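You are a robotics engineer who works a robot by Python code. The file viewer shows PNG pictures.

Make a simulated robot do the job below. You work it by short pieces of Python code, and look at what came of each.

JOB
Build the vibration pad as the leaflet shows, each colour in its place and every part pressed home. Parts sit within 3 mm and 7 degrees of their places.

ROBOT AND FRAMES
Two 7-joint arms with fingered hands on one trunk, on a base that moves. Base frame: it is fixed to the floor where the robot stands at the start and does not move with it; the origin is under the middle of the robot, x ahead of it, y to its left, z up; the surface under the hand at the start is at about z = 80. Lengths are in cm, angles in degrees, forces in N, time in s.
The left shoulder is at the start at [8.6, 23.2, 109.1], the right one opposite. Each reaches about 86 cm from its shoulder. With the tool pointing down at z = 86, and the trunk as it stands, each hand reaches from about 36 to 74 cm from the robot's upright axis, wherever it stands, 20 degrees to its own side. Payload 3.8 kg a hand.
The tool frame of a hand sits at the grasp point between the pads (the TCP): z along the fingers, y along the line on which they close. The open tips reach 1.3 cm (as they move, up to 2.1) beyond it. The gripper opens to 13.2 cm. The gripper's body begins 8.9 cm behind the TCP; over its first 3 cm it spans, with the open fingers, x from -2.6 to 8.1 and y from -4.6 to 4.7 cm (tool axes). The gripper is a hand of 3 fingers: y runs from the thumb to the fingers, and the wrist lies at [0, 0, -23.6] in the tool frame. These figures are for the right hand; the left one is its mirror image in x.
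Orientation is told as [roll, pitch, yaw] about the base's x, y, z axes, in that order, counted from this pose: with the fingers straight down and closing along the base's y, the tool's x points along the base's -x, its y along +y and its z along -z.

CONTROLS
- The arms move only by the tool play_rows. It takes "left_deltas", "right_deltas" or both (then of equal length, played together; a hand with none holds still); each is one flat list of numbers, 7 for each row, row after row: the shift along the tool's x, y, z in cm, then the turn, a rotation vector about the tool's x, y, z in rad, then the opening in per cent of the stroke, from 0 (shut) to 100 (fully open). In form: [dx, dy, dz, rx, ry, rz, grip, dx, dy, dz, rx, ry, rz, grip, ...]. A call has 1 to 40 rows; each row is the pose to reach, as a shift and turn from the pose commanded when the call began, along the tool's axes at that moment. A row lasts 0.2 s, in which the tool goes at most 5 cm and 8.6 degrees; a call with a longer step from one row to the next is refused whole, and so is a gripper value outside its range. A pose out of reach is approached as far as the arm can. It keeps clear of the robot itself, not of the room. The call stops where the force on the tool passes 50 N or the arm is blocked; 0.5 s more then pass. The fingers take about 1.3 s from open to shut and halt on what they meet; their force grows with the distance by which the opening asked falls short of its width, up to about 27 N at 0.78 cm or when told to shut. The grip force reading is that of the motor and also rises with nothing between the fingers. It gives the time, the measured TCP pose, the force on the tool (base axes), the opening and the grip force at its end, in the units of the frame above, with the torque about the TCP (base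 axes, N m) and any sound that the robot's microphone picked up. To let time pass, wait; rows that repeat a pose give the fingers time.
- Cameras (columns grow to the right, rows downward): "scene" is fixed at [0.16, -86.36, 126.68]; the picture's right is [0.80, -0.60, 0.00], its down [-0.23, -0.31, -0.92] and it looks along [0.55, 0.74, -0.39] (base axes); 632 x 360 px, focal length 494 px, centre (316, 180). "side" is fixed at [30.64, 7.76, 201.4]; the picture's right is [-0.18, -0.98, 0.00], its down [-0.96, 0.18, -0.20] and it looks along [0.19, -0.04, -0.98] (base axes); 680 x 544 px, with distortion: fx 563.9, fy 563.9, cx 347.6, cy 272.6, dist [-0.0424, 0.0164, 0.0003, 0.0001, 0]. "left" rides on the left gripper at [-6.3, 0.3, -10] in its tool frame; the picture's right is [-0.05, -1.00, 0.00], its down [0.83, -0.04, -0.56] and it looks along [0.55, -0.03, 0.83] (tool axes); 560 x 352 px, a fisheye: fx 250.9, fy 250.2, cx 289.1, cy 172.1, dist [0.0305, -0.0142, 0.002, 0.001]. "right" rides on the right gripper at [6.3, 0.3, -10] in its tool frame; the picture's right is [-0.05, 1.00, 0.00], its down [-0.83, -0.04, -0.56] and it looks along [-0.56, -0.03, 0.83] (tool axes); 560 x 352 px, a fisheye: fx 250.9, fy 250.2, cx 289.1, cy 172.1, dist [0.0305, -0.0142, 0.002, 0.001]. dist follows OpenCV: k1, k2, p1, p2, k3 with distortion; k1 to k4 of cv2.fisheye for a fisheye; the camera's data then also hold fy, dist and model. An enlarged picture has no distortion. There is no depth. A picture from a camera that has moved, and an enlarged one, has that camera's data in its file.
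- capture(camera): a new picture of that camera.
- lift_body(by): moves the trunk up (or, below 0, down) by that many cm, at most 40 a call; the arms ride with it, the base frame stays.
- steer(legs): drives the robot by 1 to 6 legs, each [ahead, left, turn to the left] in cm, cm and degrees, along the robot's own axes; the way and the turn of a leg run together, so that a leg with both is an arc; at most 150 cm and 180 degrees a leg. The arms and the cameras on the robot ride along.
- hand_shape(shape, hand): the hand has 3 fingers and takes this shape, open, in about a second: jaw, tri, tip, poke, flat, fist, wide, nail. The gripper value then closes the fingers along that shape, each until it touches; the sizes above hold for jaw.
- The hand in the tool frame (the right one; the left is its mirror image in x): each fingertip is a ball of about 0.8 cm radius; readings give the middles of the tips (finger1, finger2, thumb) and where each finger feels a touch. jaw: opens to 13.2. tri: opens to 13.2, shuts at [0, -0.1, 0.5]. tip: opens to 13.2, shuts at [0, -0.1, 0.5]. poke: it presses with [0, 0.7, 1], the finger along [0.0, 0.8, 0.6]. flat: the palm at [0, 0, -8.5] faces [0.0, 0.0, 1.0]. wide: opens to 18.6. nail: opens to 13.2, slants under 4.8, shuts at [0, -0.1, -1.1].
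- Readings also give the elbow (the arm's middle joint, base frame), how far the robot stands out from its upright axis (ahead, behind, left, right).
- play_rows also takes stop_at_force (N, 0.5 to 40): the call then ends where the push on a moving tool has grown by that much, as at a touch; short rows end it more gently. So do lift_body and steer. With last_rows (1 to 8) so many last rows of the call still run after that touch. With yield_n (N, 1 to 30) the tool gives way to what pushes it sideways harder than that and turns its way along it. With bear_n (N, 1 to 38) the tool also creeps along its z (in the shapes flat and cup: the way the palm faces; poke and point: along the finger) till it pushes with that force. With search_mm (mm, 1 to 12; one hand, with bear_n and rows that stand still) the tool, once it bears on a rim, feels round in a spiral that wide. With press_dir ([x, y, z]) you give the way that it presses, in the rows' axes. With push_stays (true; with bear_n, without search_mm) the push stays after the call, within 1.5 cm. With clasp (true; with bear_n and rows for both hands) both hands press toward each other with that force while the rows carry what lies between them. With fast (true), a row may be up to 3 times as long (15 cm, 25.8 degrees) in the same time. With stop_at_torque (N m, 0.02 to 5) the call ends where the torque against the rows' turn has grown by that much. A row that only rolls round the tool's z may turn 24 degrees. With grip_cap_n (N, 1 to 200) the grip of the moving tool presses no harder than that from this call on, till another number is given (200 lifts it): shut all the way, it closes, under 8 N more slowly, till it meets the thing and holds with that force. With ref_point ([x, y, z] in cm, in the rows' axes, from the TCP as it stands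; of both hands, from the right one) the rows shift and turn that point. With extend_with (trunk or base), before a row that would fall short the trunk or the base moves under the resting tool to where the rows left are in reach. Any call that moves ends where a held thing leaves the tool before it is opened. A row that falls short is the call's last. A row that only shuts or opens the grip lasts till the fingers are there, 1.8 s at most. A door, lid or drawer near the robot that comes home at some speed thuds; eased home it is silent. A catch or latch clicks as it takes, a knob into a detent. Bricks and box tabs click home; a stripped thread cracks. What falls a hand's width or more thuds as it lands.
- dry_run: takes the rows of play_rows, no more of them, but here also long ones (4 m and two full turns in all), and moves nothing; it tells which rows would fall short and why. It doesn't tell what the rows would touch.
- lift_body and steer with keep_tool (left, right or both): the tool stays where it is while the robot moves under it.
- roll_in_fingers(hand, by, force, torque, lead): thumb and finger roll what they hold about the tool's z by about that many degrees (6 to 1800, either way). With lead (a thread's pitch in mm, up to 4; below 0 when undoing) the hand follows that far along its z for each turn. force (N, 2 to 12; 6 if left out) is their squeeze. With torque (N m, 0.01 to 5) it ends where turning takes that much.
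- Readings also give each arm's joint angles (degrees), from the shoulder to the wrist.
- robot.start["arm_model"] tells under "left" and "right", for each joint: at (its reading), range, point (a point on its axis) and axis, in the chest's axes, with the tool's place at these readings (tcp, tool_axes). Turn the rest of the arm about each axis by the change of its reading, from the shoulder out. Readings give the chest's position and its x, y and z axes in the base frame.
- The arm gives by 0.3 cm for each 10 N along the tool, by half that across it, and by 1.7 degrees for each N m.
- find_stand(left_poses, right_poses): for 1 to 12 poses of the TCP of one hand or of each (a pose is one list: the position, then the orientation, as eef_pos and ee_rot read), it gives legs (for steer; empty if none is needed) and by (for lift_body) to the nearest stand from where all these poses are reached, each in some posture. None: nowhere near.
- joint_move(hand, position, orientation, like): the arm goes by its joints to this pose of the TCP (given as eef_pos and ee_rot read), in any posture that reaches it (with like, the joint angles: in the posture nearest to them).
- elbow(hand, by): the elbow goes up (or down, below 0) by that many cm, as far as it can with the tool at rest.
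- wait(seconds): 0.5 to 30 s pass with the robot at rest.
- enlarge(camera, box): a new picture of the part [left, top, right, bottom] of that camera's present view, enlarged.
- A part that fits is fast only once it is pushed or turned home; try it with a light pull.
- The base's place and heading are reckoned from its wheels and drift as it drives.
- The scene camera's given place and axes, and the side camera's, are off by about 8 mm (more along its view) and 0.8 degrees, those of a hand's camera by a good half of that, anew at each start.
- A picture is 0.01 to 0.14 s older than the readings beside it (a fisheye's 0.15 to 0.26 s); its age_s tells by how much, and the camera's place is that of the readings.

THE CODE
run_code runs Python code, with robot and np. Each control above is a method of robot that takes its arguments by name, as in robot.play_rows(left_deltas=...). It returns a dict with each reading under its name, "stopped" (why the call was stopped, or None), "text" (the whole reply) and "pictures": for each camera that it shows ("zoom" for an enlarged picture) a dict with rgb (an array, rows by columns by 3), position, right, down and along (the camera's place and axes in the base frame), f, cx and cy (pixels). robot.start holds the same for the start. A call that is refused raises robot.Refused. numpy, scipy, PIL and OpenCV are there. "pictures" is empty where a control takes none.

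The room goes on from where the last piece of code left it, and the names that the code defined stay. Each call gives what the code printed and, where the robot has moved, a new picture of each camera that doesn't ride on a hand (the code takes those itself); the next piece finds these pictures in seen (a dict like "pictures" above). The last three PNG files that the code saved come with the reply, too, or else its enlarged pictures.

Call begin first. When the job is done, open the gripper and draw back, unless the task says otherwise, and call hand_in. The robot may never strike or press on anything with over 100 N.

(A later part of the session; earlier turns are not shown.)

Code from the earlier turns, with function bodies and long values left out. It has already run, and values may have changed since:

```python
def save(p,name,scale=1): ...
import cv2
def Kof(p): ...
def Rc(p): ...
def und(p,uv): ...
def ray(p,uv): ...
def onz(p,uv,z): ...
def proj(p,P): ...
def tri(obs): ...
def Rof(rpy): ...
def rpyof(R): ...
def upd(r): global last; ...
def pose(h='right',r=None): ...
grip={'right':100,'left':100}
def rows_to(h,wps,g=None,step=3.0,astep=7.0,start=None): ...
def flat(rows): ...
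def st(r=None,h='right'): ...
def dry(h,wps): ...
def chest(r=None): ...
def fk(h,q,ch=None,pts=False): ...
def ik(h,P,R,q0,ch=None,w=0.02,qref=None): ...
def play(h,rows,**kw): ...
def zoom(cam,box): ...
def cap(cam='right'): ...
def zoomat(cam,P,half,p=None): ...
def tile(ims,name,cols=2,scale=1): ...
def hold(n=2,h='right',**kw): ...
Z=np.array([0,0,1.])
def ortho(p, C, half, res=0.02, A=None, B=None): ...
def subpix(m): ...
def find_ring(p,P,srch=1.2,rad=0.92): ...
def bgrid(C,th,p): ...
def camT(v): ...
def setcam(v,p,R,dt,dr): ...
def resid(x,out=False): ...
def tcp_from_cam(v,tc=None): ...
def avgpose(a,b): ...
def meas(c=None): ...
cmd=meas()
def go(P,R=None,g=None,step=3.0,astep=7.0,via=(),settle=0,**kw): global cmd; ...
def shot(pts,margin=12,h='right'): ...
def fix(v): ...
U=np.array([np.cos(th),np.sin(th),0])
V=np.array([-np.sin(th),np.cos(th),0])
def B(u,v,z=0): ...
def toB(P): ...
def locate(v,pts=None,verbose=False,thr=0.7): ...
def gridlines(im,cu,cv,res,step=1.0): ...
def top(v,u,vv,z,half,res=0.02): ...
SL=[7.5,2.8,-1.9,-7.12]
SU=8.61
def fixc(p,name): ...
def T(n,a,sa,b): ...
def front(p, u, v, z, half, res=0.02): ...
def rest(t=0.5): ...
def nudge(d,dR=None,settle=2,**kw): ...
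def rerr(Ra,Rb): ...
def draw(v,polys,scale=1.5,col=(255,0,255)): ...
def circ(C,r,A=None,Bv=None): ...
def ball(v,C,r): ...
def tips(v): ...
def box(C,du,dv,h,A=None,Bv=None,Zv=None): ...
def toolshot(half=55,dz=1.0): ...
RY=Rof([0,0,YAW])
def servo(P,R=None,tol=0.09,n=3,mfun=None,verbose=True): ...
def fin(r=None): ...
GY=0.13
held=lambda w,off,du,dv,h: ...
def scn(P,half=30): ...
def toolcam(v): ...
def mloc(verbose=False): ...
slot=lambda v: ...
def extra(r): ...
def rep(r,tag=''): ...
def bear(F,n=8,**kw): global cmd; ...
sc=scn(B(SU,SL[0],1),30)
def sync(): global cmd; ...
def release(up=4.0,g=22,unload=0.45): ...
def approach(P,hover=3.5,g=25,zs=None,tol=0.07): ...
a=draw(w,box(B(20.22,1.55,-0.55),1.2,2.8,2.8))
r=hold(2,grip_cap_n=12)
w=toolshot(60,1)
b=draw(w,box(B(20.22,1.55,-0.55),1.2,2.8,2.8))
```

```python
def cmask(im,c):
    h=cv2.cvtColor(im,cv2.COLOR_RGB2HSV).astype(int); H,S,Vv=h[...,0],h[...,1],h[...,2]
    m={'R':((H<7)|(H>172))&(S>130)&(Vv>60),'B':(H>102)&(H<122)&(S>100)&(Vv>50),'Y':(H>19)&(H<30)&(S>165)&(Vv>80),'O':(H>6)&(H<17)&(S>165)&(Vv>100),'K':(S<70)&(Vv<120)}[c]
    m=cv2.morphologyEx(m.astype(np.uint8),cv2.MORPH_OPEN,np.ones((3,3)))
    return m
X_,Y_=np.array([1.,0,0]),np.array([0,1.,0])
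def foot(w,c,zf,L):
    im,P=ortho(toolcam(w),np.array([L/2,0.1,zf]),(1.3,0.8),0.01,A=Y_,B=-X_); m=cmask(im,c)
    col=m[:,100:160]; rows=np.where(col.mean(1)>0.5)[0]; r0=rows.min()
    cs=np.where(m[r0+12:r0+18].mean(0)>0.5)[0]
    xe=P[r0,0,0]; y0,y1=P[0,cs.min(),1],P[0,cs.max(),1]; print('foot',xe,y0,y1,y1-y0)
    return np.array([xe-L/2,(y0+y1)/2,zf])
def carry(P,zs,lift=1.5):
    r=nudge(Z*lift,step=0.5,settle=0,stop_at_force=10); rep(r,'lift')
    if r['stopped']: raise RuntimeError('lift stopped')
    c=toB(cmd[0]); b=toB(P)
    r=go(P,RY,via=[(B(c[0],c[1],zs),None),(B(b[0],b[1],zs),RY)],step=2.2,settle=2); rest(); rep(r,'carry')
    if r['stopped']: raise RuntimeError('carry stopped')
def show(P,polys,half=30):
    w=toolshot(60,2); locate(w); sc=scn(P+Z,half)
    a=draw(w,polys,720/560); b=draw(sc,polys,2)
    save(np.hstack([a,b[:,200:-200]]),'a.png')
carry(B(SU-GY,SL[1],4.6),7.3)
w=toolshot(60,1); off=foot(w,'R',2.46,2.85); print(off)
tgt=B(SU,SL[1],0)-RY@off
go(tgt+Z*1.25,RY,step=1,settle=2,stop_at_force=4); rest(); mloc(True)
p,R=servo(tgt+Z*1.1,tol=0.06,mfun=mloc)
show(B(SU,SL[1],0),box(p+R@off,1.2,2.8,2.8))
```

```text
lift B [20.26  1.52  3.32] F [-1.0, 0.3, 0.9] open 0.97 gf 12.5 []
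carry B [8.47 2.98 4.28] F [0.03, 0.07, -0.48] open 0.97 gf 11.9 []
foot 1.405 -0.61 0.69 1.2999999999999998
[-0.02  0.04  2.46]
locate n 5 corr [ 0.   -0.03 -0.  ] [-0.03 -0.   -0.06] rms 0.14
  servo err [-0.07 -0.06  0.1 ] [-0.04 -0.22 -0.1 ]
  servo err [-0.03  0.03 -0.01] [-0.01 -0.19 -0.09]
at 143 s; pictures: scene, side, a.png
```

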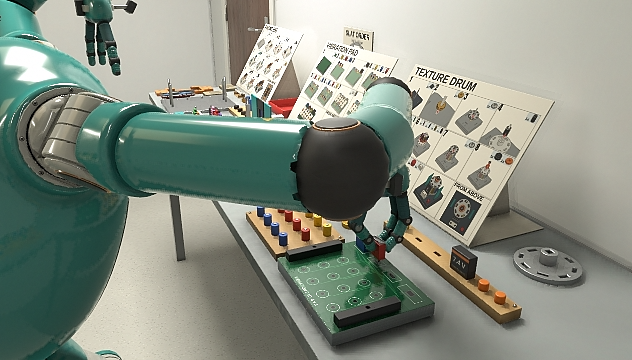

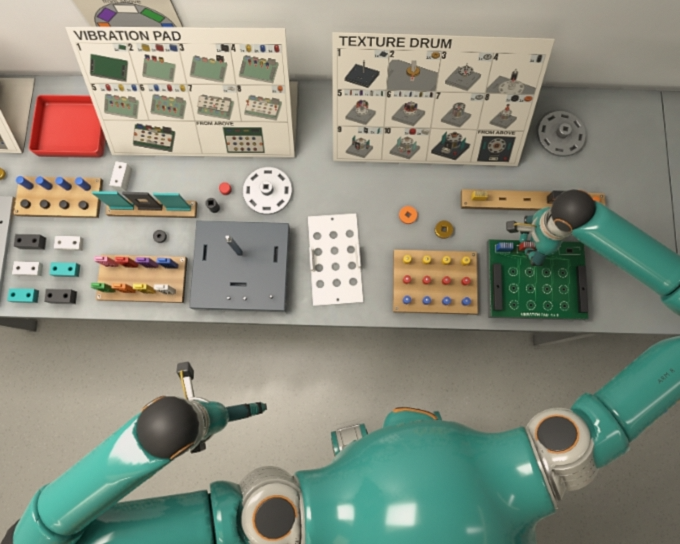

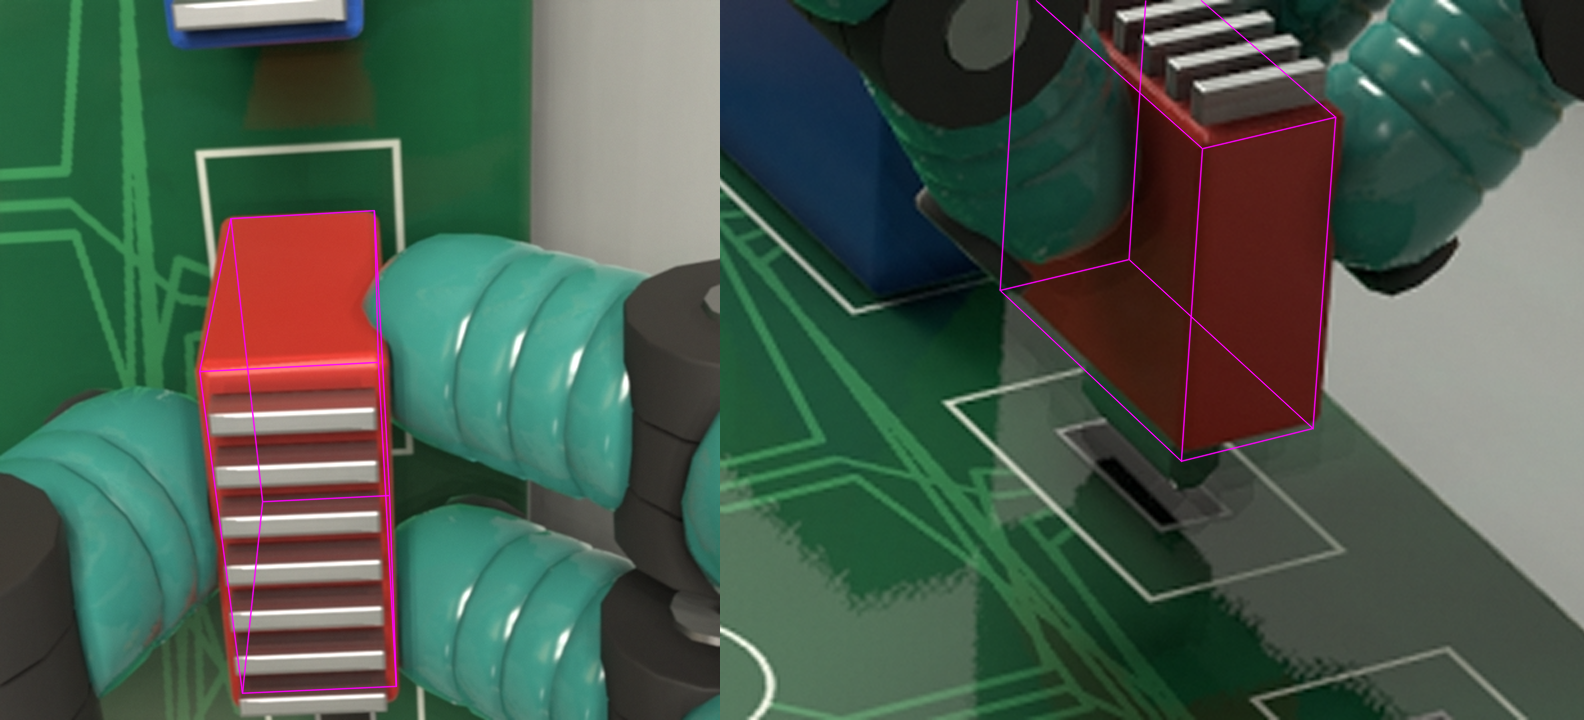

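```python
def insert(tgt,entered=0.62,F=16,cap_=27,first=4):
    r=bear(first,8); rep(r,'feel')
    p,R=mloc(); d=p-tgt; print('  rel',np.array([d@U,d@V,d[2]]))
    if d[2]>entered: print('NOT ENTERED'); return False
    e=-(d-Z*d[2])
    r=nudge(e,settle=1,grip_cap_n=cap_); rep(r,'centre')
    r=bear(F,12); rep(r,'press'); snap='snap' in r['text'] or 'click' in r['text']
    p,R=mloc(); d=p-tgt; print('  rel',np.array([d@U,d@V,d[2]]),'snap',snap)
    return snap
ok=insert(tgt)
show(B(SU,SL[1],0),box(B(SU,SL[1],0),1.2,2.8,2.8))
```

```text
feel B [8.6  2.81 3.07] F [0.12, -0.17, 1.82] open 1.0 gf 11.8 []
  rel [0.03 0.04 0.55]
centre B [8.59 2.81 3.04] F [0.9, -1.2, 2.8] open 0.98 gf 27.1 []
press B [8.58 2.78 2.31] F [-0.28, -0.55, 12.05] open 1.0 gf 27.4 ['heard: snap']
  rel [ 0.01  0.02 -0.22] snap True
at 149 s; pictures: scene, side, a.png
```

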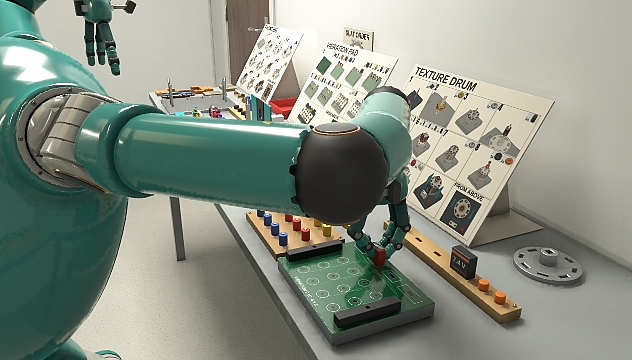

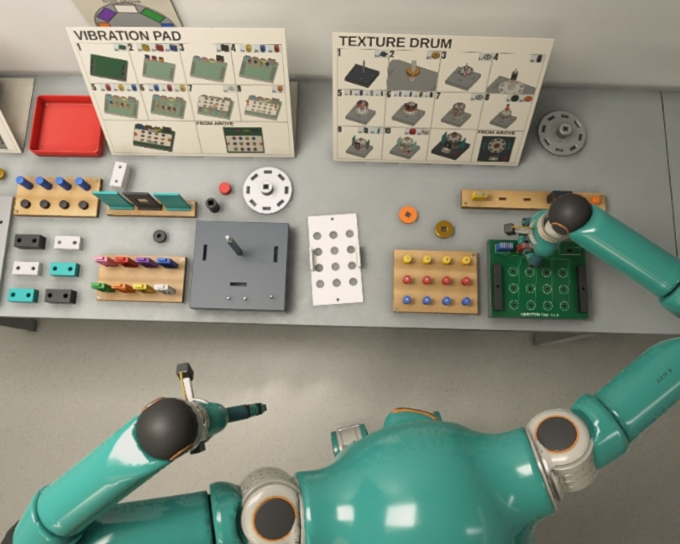

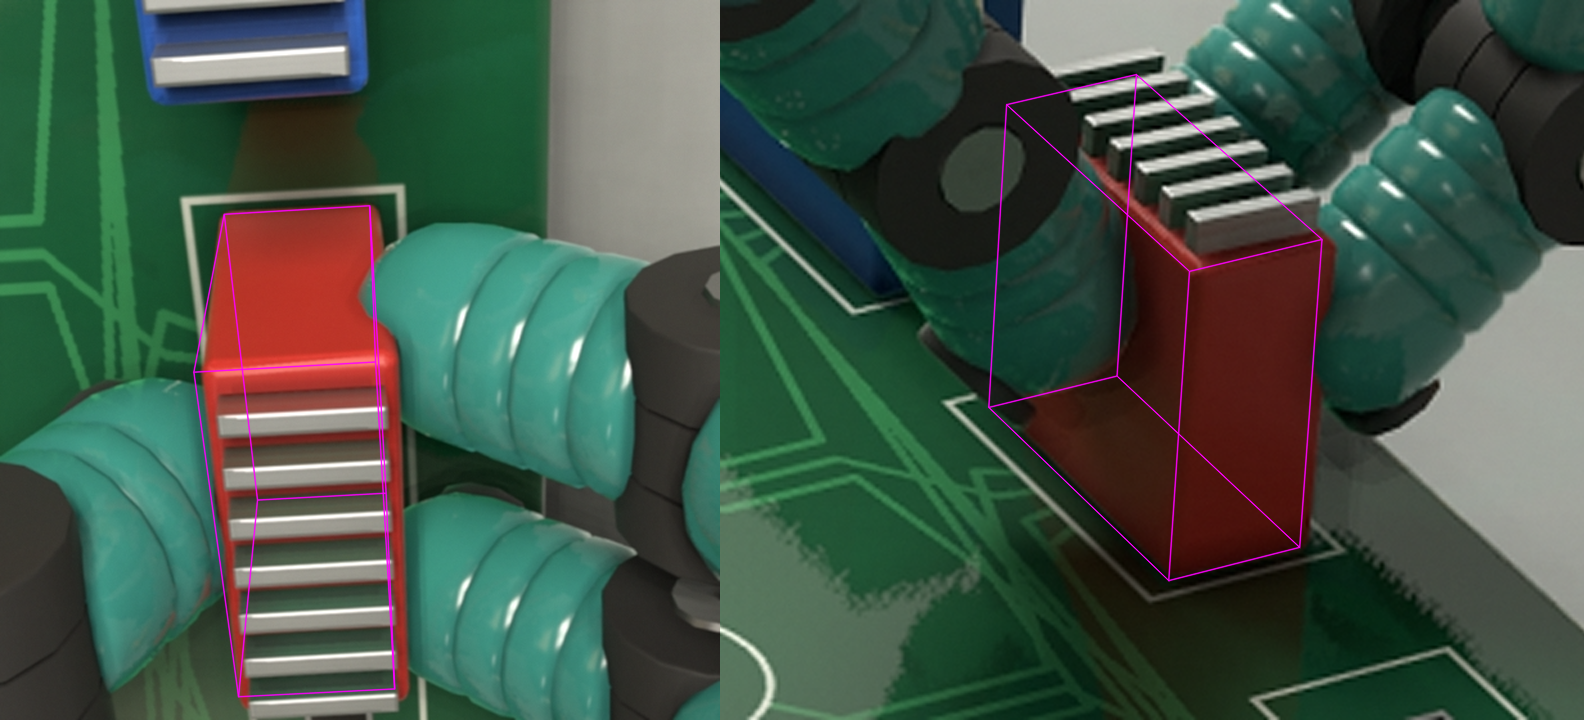

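```python
r=nudge(-U*0.08,settle=1)
release(unload=0.8)
sc=scn(B(SU,5,1),35); save(draw(sc,box(B(SU,SL[1],0),1.25,2.8,2.8)+box(B(SU,SL[0],0),1.25,2.8,2.8),2),'c.png')
approach(B(20.22-GY,12.55,1.9))
w=toolshot(60,1); a=draw(w,box(B(20.22,12.55,-0.55),1.2,2.8,2.8)); zf=toB(w['tcp'][0])[2]+0.55
grip['right']=0; r=hold(2,grip_cap_n=12); rep(r); print(r['right_touch'])
w=toolshot(60,1); b=draw(w,box(B(20.22,12.55,-0.55),1.2,2.8,2.8)); tile([a,b],'b.png',2,0.6)
assert len(r['right_touch'])==3 and 0.7<r['right_opening']<1.2
carry(B(SU-GY,SL[2],4.6),8)
w=toolshot(60,1); off=foot(w,'Y',zf,2.85); print(off)
tgt=B(SU,SL[2],0)-RY@off
go(tgt+Z*1.25,RY,step=1,settle=2,stop_at_force=4); rest(); mloc(True)
p,R=servo(tgt+Z*1.1,tol=0.06,mfun=mloc)
show(B(SU,SL[2],0),box(p+R@off,1.2,2.8,2.8))
```

```text
unload B [8.48 2.85 2.44] F [1.3, -0.9, 1.7] open 0.99 gf 27.3 []
up B [8.35 2.84 6.34] F [-0.1, 0.5, -0.1] open 3.05 gf 0.0 []
  servo err [-0.18 -0.03 -0.16] [-0.05 -0.17 -0.07]
  servo err [-0.19  0.19 -0.12] [-0.05 -0.2  -0.07]
  servo err [-0.01 -0.    0.04] [-0.05 -0.18 -0.06]
 B [20.07 12.59  1.85] F [0.19, -0.06, 0.13] open 1.18 gf 12.3 []
[[1.26, 0.52, 0.52], [-1.19, 0.52, 0.5], [0.08, -0.84, 0.33]]
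lift B [20.03 12.51  3.17] F [0.5, -1.0, -0.8] open 1.11 gf 11.4 []
carry B [ 8.4  -2.04  4.73] F [0.02, -0.07, -0.42] open 1.11 gf 11.7 []
foot 1.355 -0.75 0.55 1.3
[-0.07 -0.1   2.41]
locate n 7 corr [ 0.02 -0.06  0.05] [0.02 0.07 0.04] rms 0.11
  servo err [-0.03  0.15 -0.32] [-0.09 -0.25 -0.1 ]
  servo err [0.03 0.02 0.12] [-0.06 -0.26 -0.11]
at 168 s; pictures: scene, side, c.png, b.png, a.png
```

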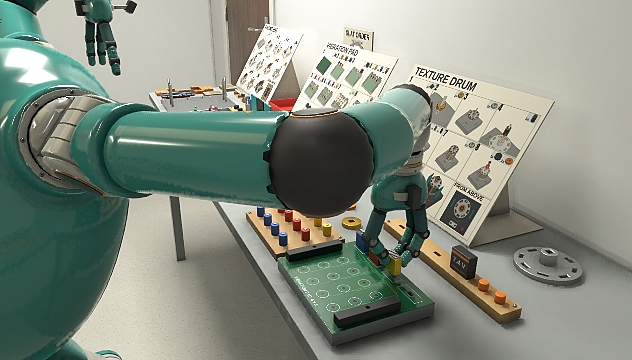

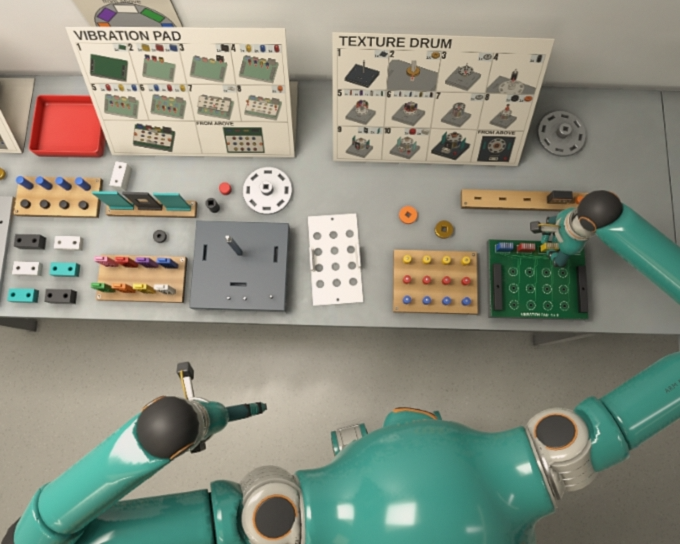

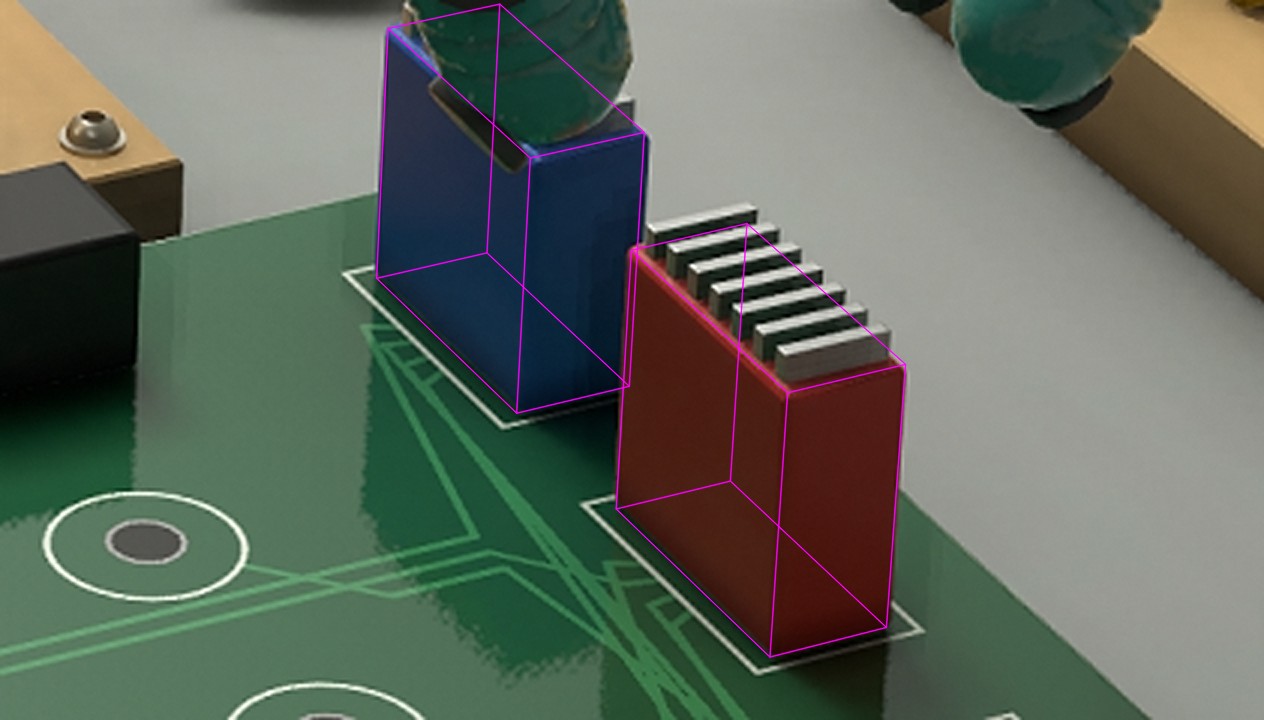

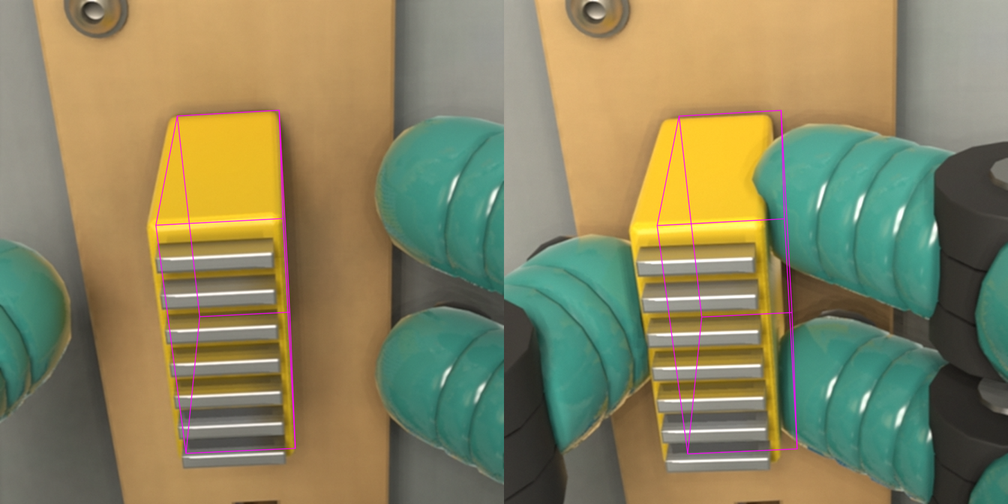

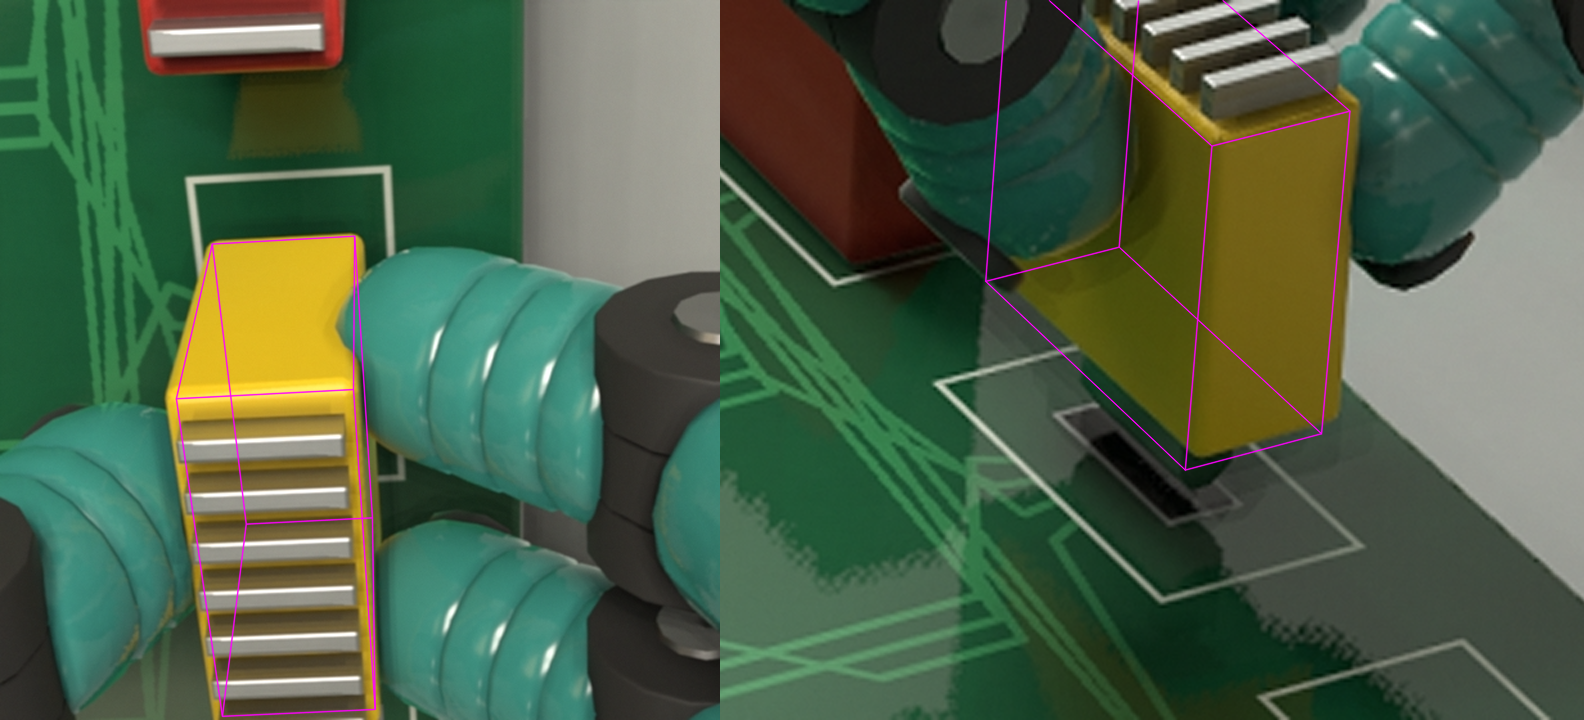

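```python
r=nudge(-U*0.04,settle=1)
ok=insert(tgt)
show(B(SU,SL[2],0),box(B(SU,SL[2],0),1.25,2.8,2.8))
```

```text
feel B [ 8.78 -1.67  2.8 ] F [-0.24, -0.08, 2.68] open 1.11 gf 11.7 []
  rel [-0.    0.07  0.5 ]
centre B [ 8.86 -1.86  2.85] F [1.1, -1.1, 1.8] open 1.1 gf 27.1 []
press B [ 8.9  -1.91  2.11] F [-0.13, 0.08, 12.06] open 1.19 gf 27.1 ['heard: snap']
  rel [ 0.03  0.02 -0.27] snap True
at 174 s; pictures: scene, side, a.png
```

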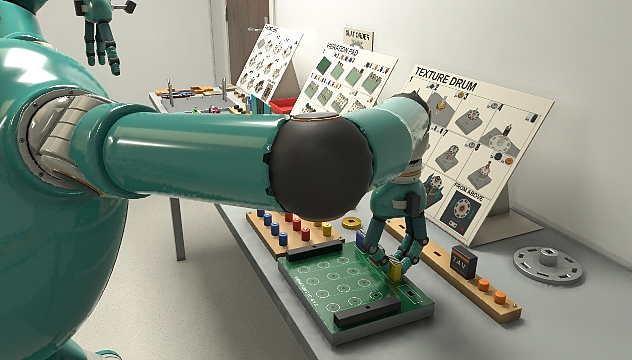

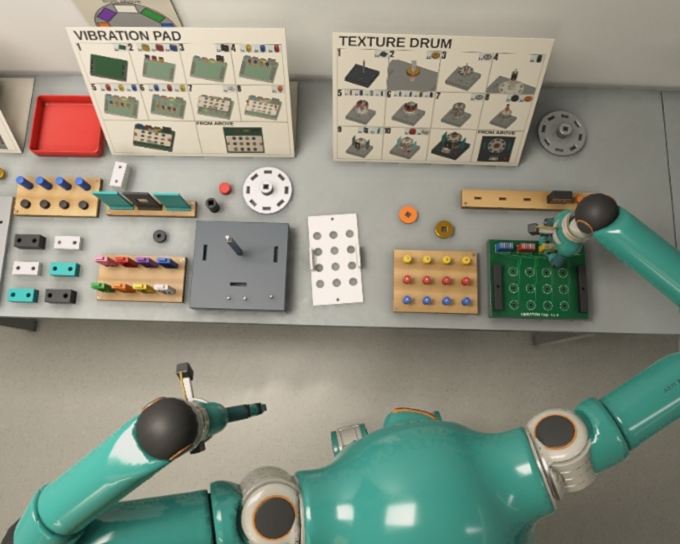

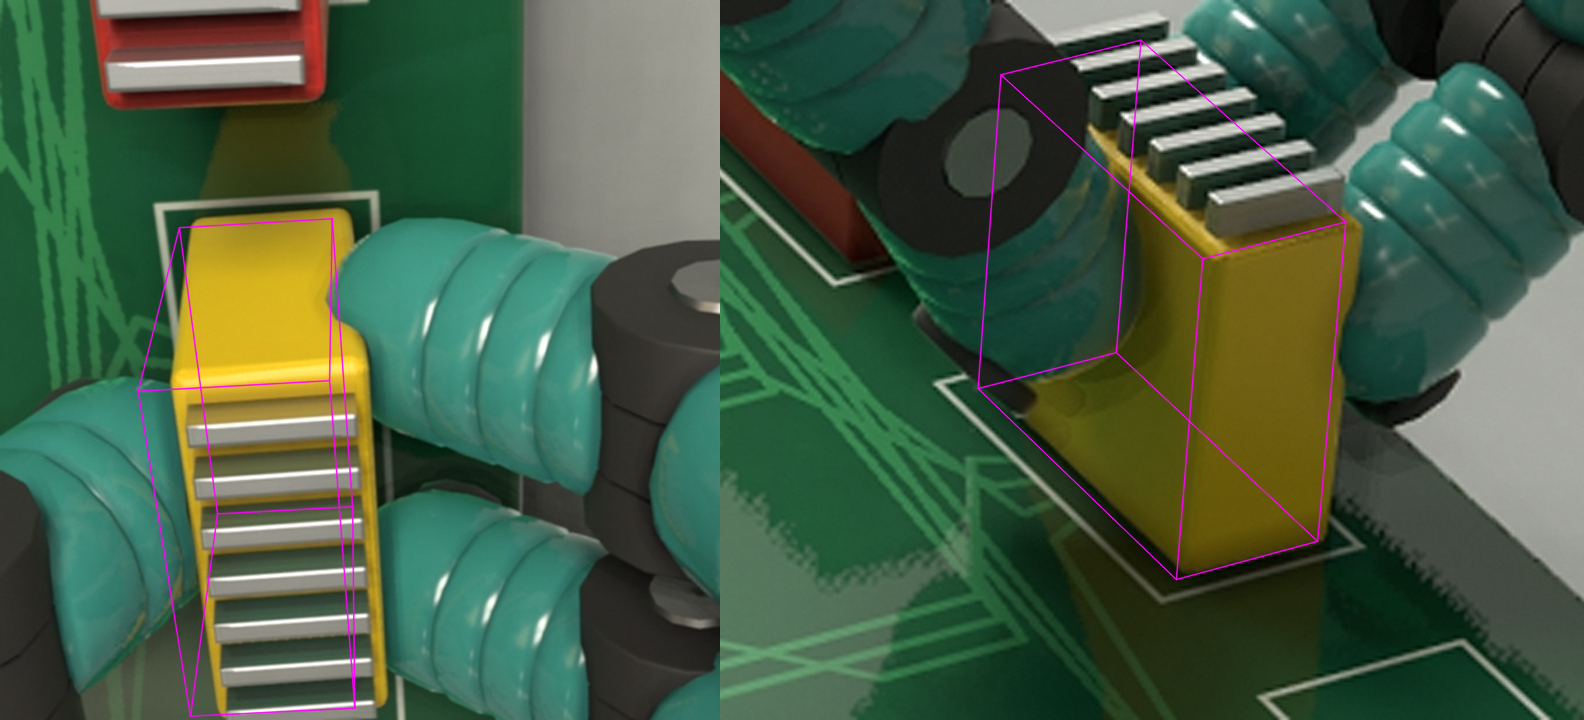

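```python
r=nudge(-U*0.17,settle=2); rep(r)
release(unload=0.8)
sc=scn(B(SU,0,1),35); save(draw(sc,box(B(SU,SL[1],0),1.25,2.8,2.8)+box(B(SU,SL[2],0),1.25,2.8,2.8),2),'c.png')
approach(B(20.24-0.08,-4.95,2.6),g=30,hover=3.3,zs=7)
bb=box(B(20.24,-4.95,-0.55),1.7,4.3,3.8)
w=toolshot(75,1); a=draw(w,bb); zf=toB(w['tcp'][0])[2]+0.55
grip['right']=0; r=hold(2,grip_cap_n=20); rep(r); print(r['right_touch'])
w=toolshot(75,1); b=draw(w,bb); tile([a,b],'b.png',2,0.9)
```

```text
B [ 8.8  -1.72  2.22] F [1.11, -1.29, 14.01] open 1.19 gf 26.8 []
unload B [ 8.65 -1.86  2.33] F [5.8, -0.2, 0.6] open 1.12 gf 27.1 []
up B [ 8.66 -1.71  6.26] F [0.0, 0.0, -0.2] open 2.89 gf 0.0 []
  servo err [ 0.31 -0.01 -0.03] [ 0.03 -0.39  0.  ]
  servo err [-0.21  0.05 -0.04] [ 0.34 -0.03 -0.07]
  servo err [-0.22  0.    0.06] [ 0.3  -0.03 -0.06]
  servo err [-0.06  0.07  0.04] [ 0.29 -0.06 -0.07]
  servo err [ 0.03  0.03 -0.06] [-0.4  -0.11 -0.08]
 B [20.2  -5.03  2.68] F [0.18, -0.16, 0.19] open 1.4 gf 19.8 []
[[1.19, 1.02, 0.55], [-1.07, 1.08, 0.56], [0.02, -0.77, 0.31]]
at 189 s; pictures: scene, side, c.png, b.png
```

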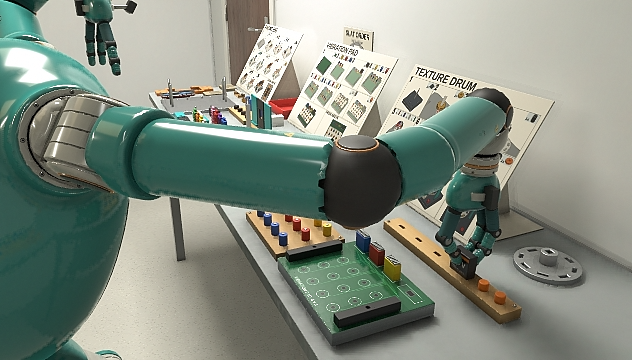

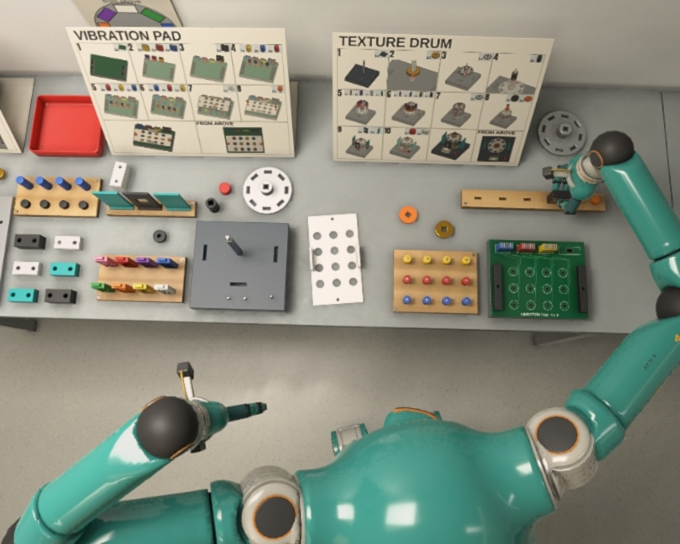

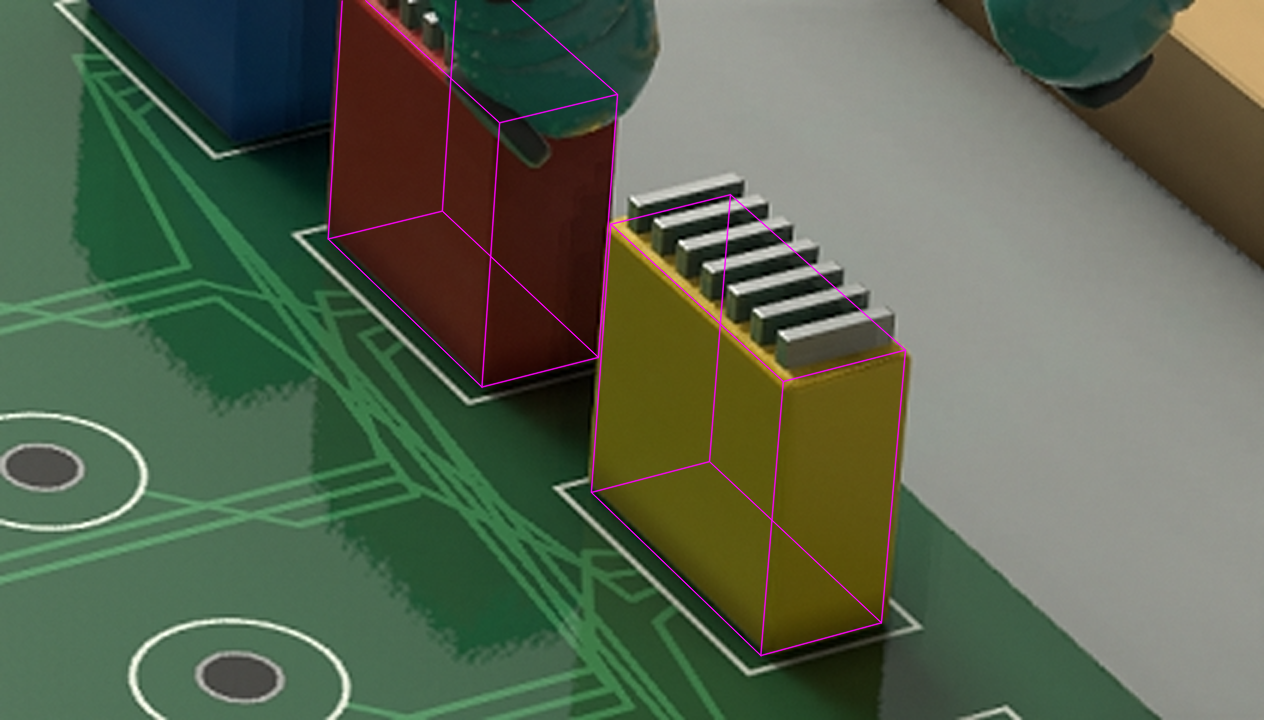

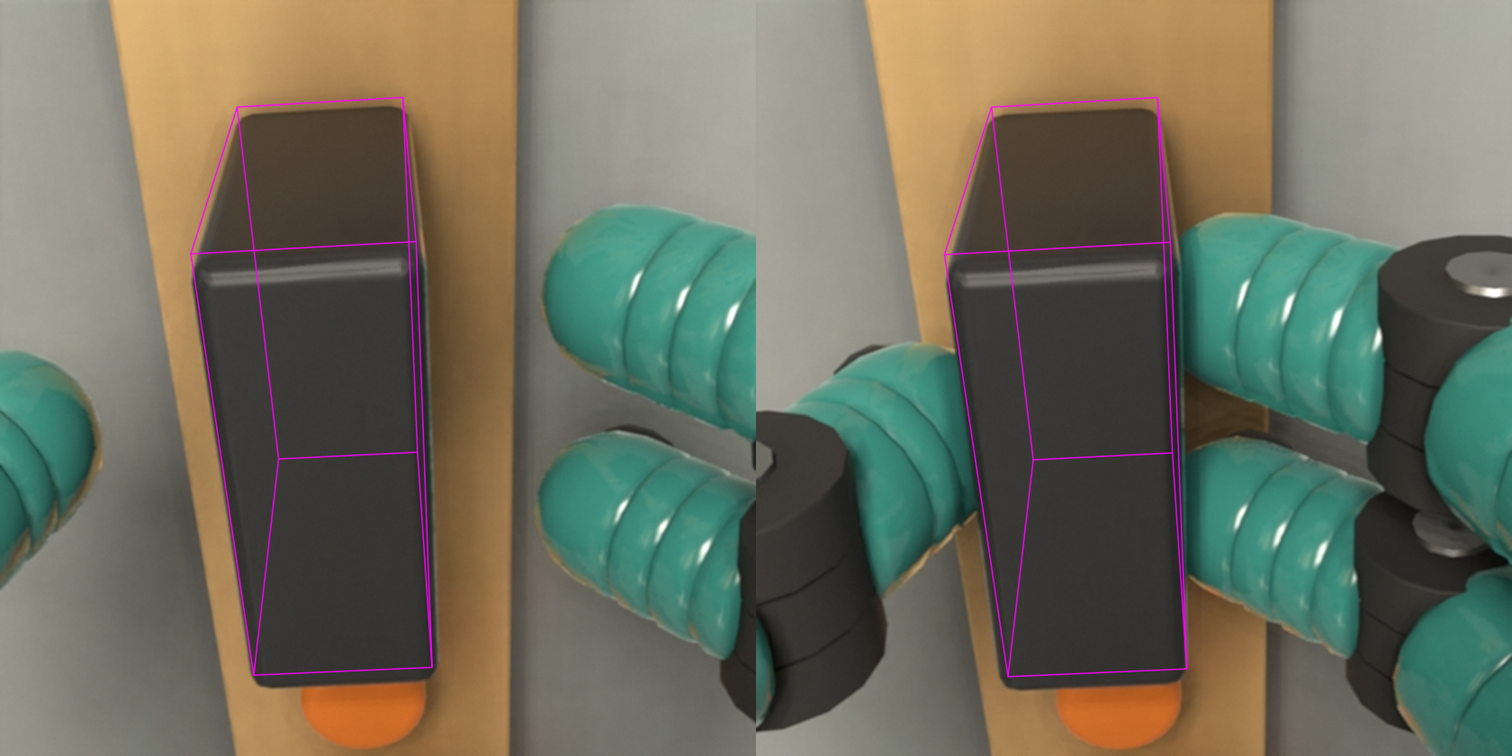

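```python
w0=w; off0=w0['tcp'][1].T@(B(20.25,-5.03,-0.55)-w0['tcp'][0]); print('expected',off0,zf)
carry(B(SU-GY,SL[3],5.4),8.5)
w=toolshot(75,1); save(draw(w,held(w,off0,1.7,4.3,3.8)),'b.png')
try: print(foot(w,'K',zf,4.26))
except Exception as ex: print(ex)
off=off0
tgt=B(SU,SL[3],0)-RY@off
go(tgt+Z*1.35,RY,step=1,settle=2,stop_at_force=4); rest(); mloc(True)
p,R=servo(tgt+Z*1.15,tol=0.06,mfun=mloc)
show(B(SU,SL[3],0),box(p+R@off,1.7,4.3,3.8))
```

```text
expected [-0.06  0.12  3.18] 3.210431266651642
lift B [19.91 -4.83  4.01] F [-0.1, -0.5, -1.1] open 1.39 gf 19.8 []
carry B [ 8.22 -7.12  5.62] F [0.3, -0.38, -0.45] open 1.39 gf 19.9 []
foot 2.04 -0.8200000000000001 0.95 1.77
[-0.09  0.06  3.21]
locate n 8 corr [ 0.01 -0.03 -0.  ] [-0.03  0.02  0.05] rms 0.18
  servo err [ 0.37 -0.   -0.13] [ 0.21 -0.18 -0.09]
  servo err [-0.08 -0.   -0.07] [ 0.17 -0.14 -0.11]
  servo err [-0.01  0.09 -0.03] [ 0.18 -0.19 -0.1 ]
  servo err [-0.09 -0.04  0.01] [ 0.2  -0.16 -0.09]
at 198 s; pictures: scene, side, b.png, a.png
```

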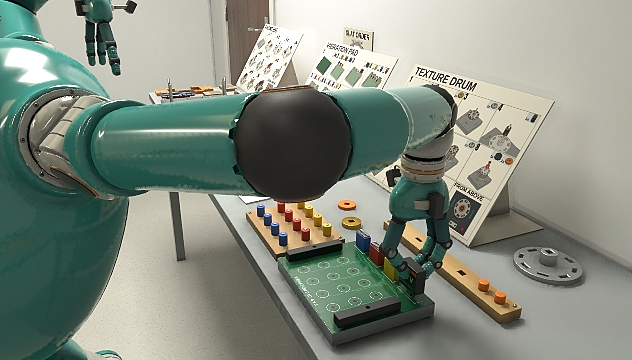

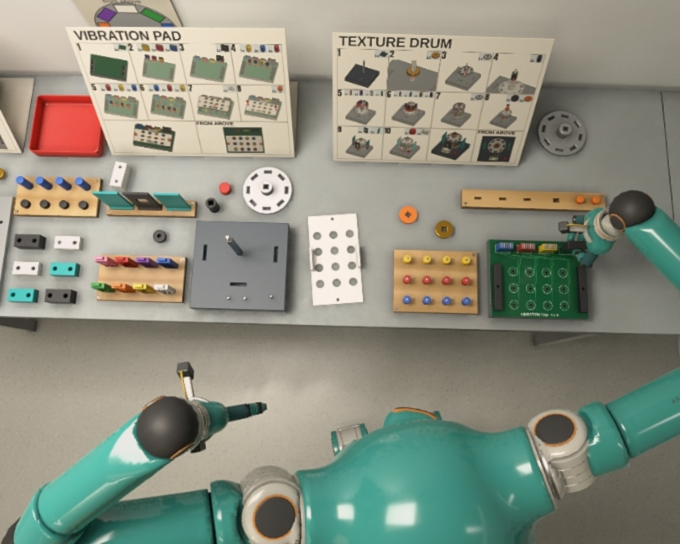

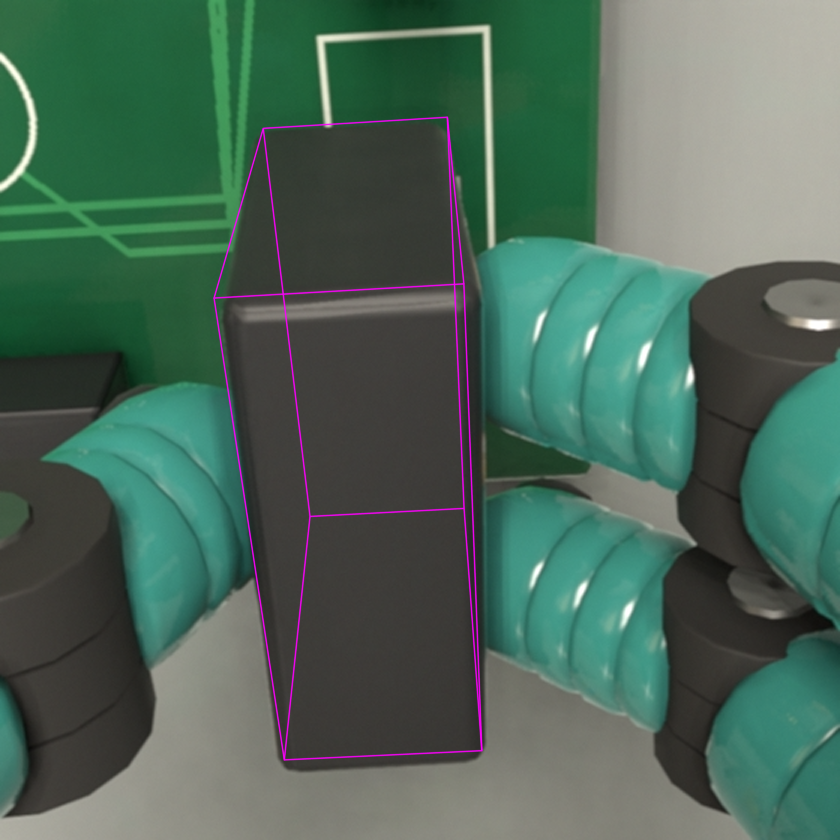

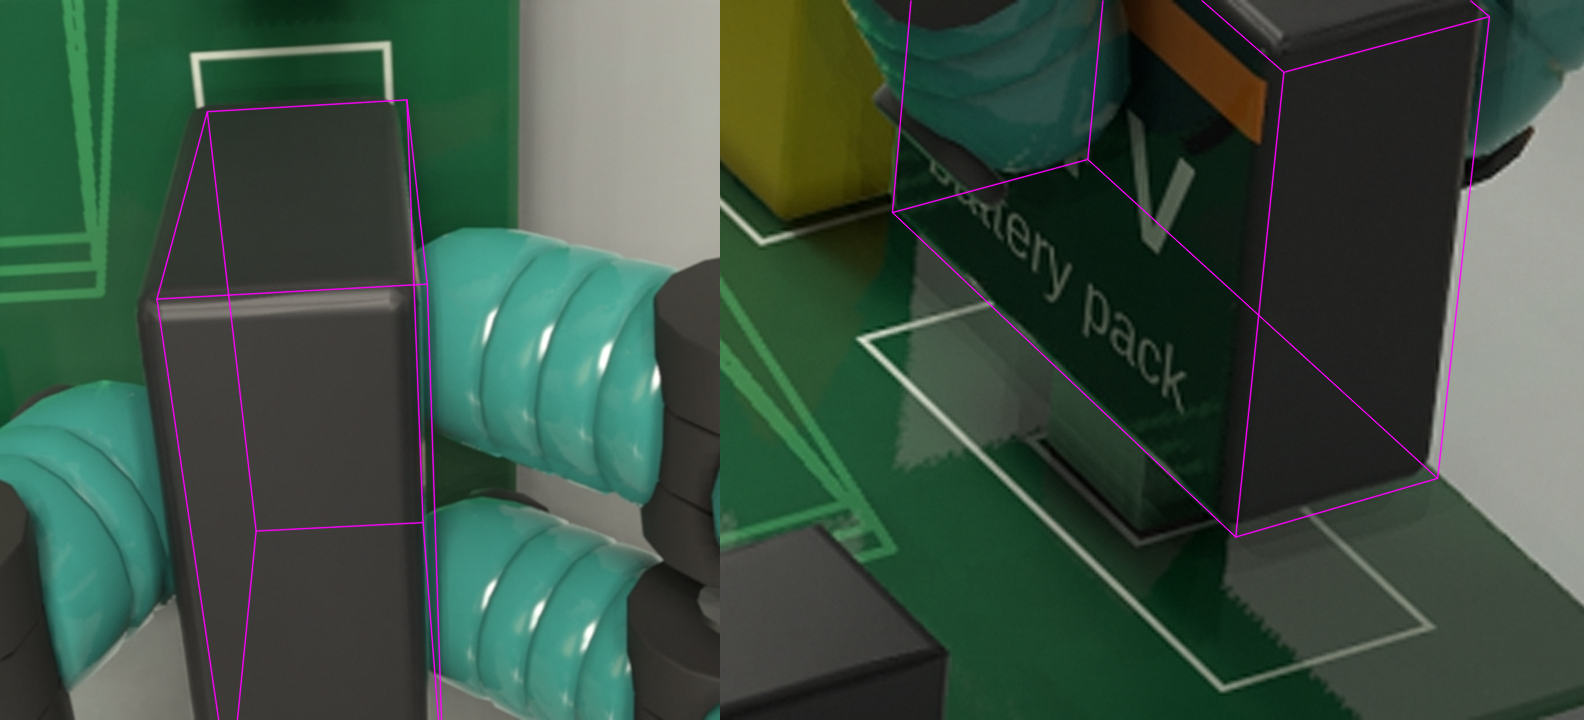

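```python
rep(rest())
ok=insert(tgt,entered=1.0)
show(B(SU,SL[3],0),box(B(SU,SL[3],0),1.7,4.3,3.8),35)
```

```text
B [ 8.51 -7.    4.3 ] F [0.62, 0.1, -0.28] open 1.39 gf 20.3 []
feel B [ 8.61 -7.01  3.95] F [-0.05, 0.11, 1.59] open 1.45 gf 20.0 []
  rel [0.06 0.03 0.74]
centre B [ 8.61 -7.    3.91] F [-0.6, 0.1, 1.9] open 1.45 gf 26.5 []
press B [ 8.62 -6.97  3.02] F [-1.55, -0.41, 11.42] open 1.45 gf 26.8 ['heard: snap']
  rel [ 0.05  0.05 -0.15] snap True
at 203 s; pictures: scene, side, a.png
```

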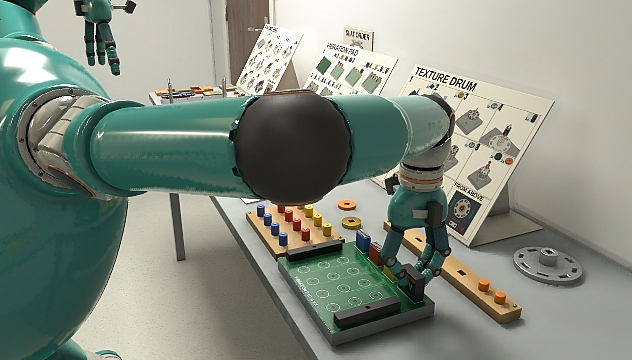

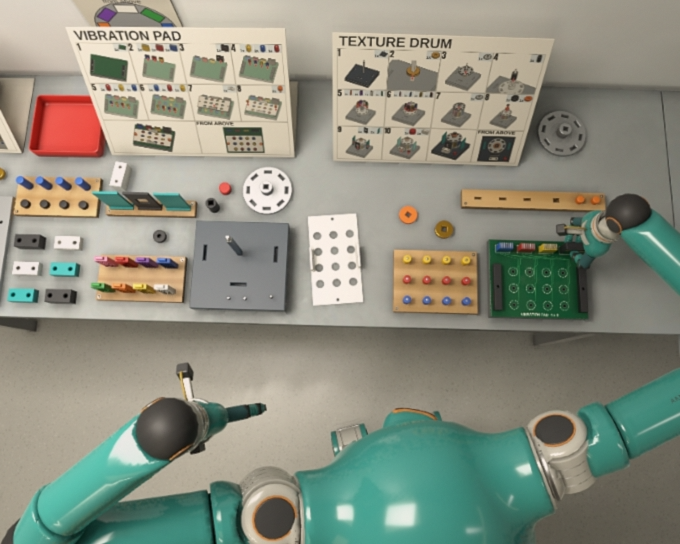

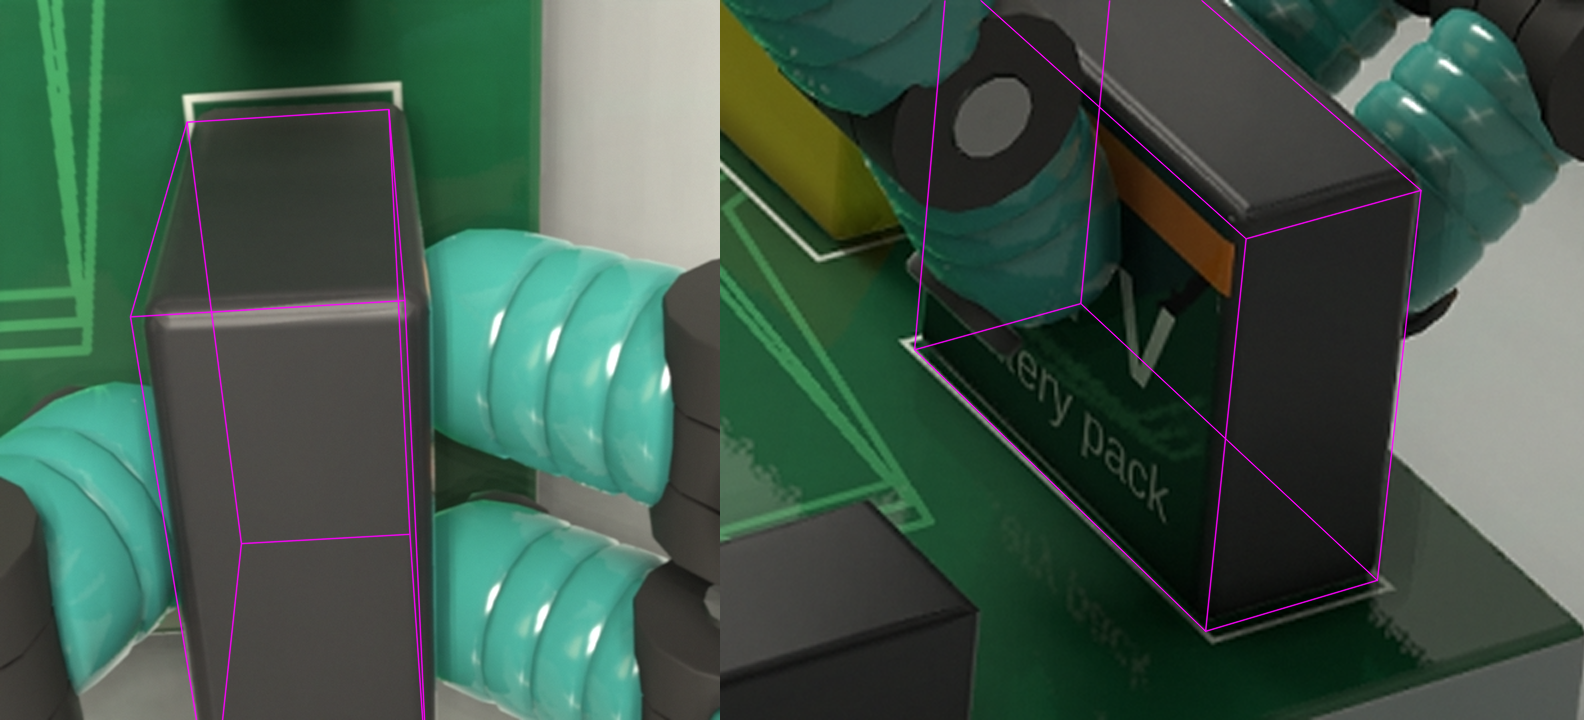

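```python
r=nudge(-U*0.06,settle=1)
release(unload=0.8,g=27,up=5)
sc=scn(B(SU,-4,1.5),40); save(draw(sc,box(B(SU,SL[3],0),1.7,4.3,3.8),2),'c.png')
P=B(-2,-3,9); S=fixc(cap('scene'),'scene'); d=P-S['position']; d/=np.linalg.norm(d)
xa=d; ya=np.cross([0,0,-1.],xa); ya/=np.linalg.norm(ya); za=np.cross(xa,ya); Rv=np.c_[xa,ya,za]; print(rpyof(Rv))
print(dry('right',[(B(0,-5,10),RY),(P,Rv)]))
```

```text
unload B [ 8.47 -7.17  3.02] F [2.1, -2.2, 1.4] open 1.44 gf 27.0 []
up B [ 8.55 -6.94  8.13] F [-0.4, 0.0, -0.3] open 3.67 gf 0.1 []
[   0.    -29.83 -129.85]
every row is in reach
right fingertips at the last pose, as now bent (base frame): [[43.0, -39.5, 90.4], [41.7, -41.0, 91.6], [38.3, -36.8, 91.1]]
at 207 s; pictures: scene, side, c.png
```

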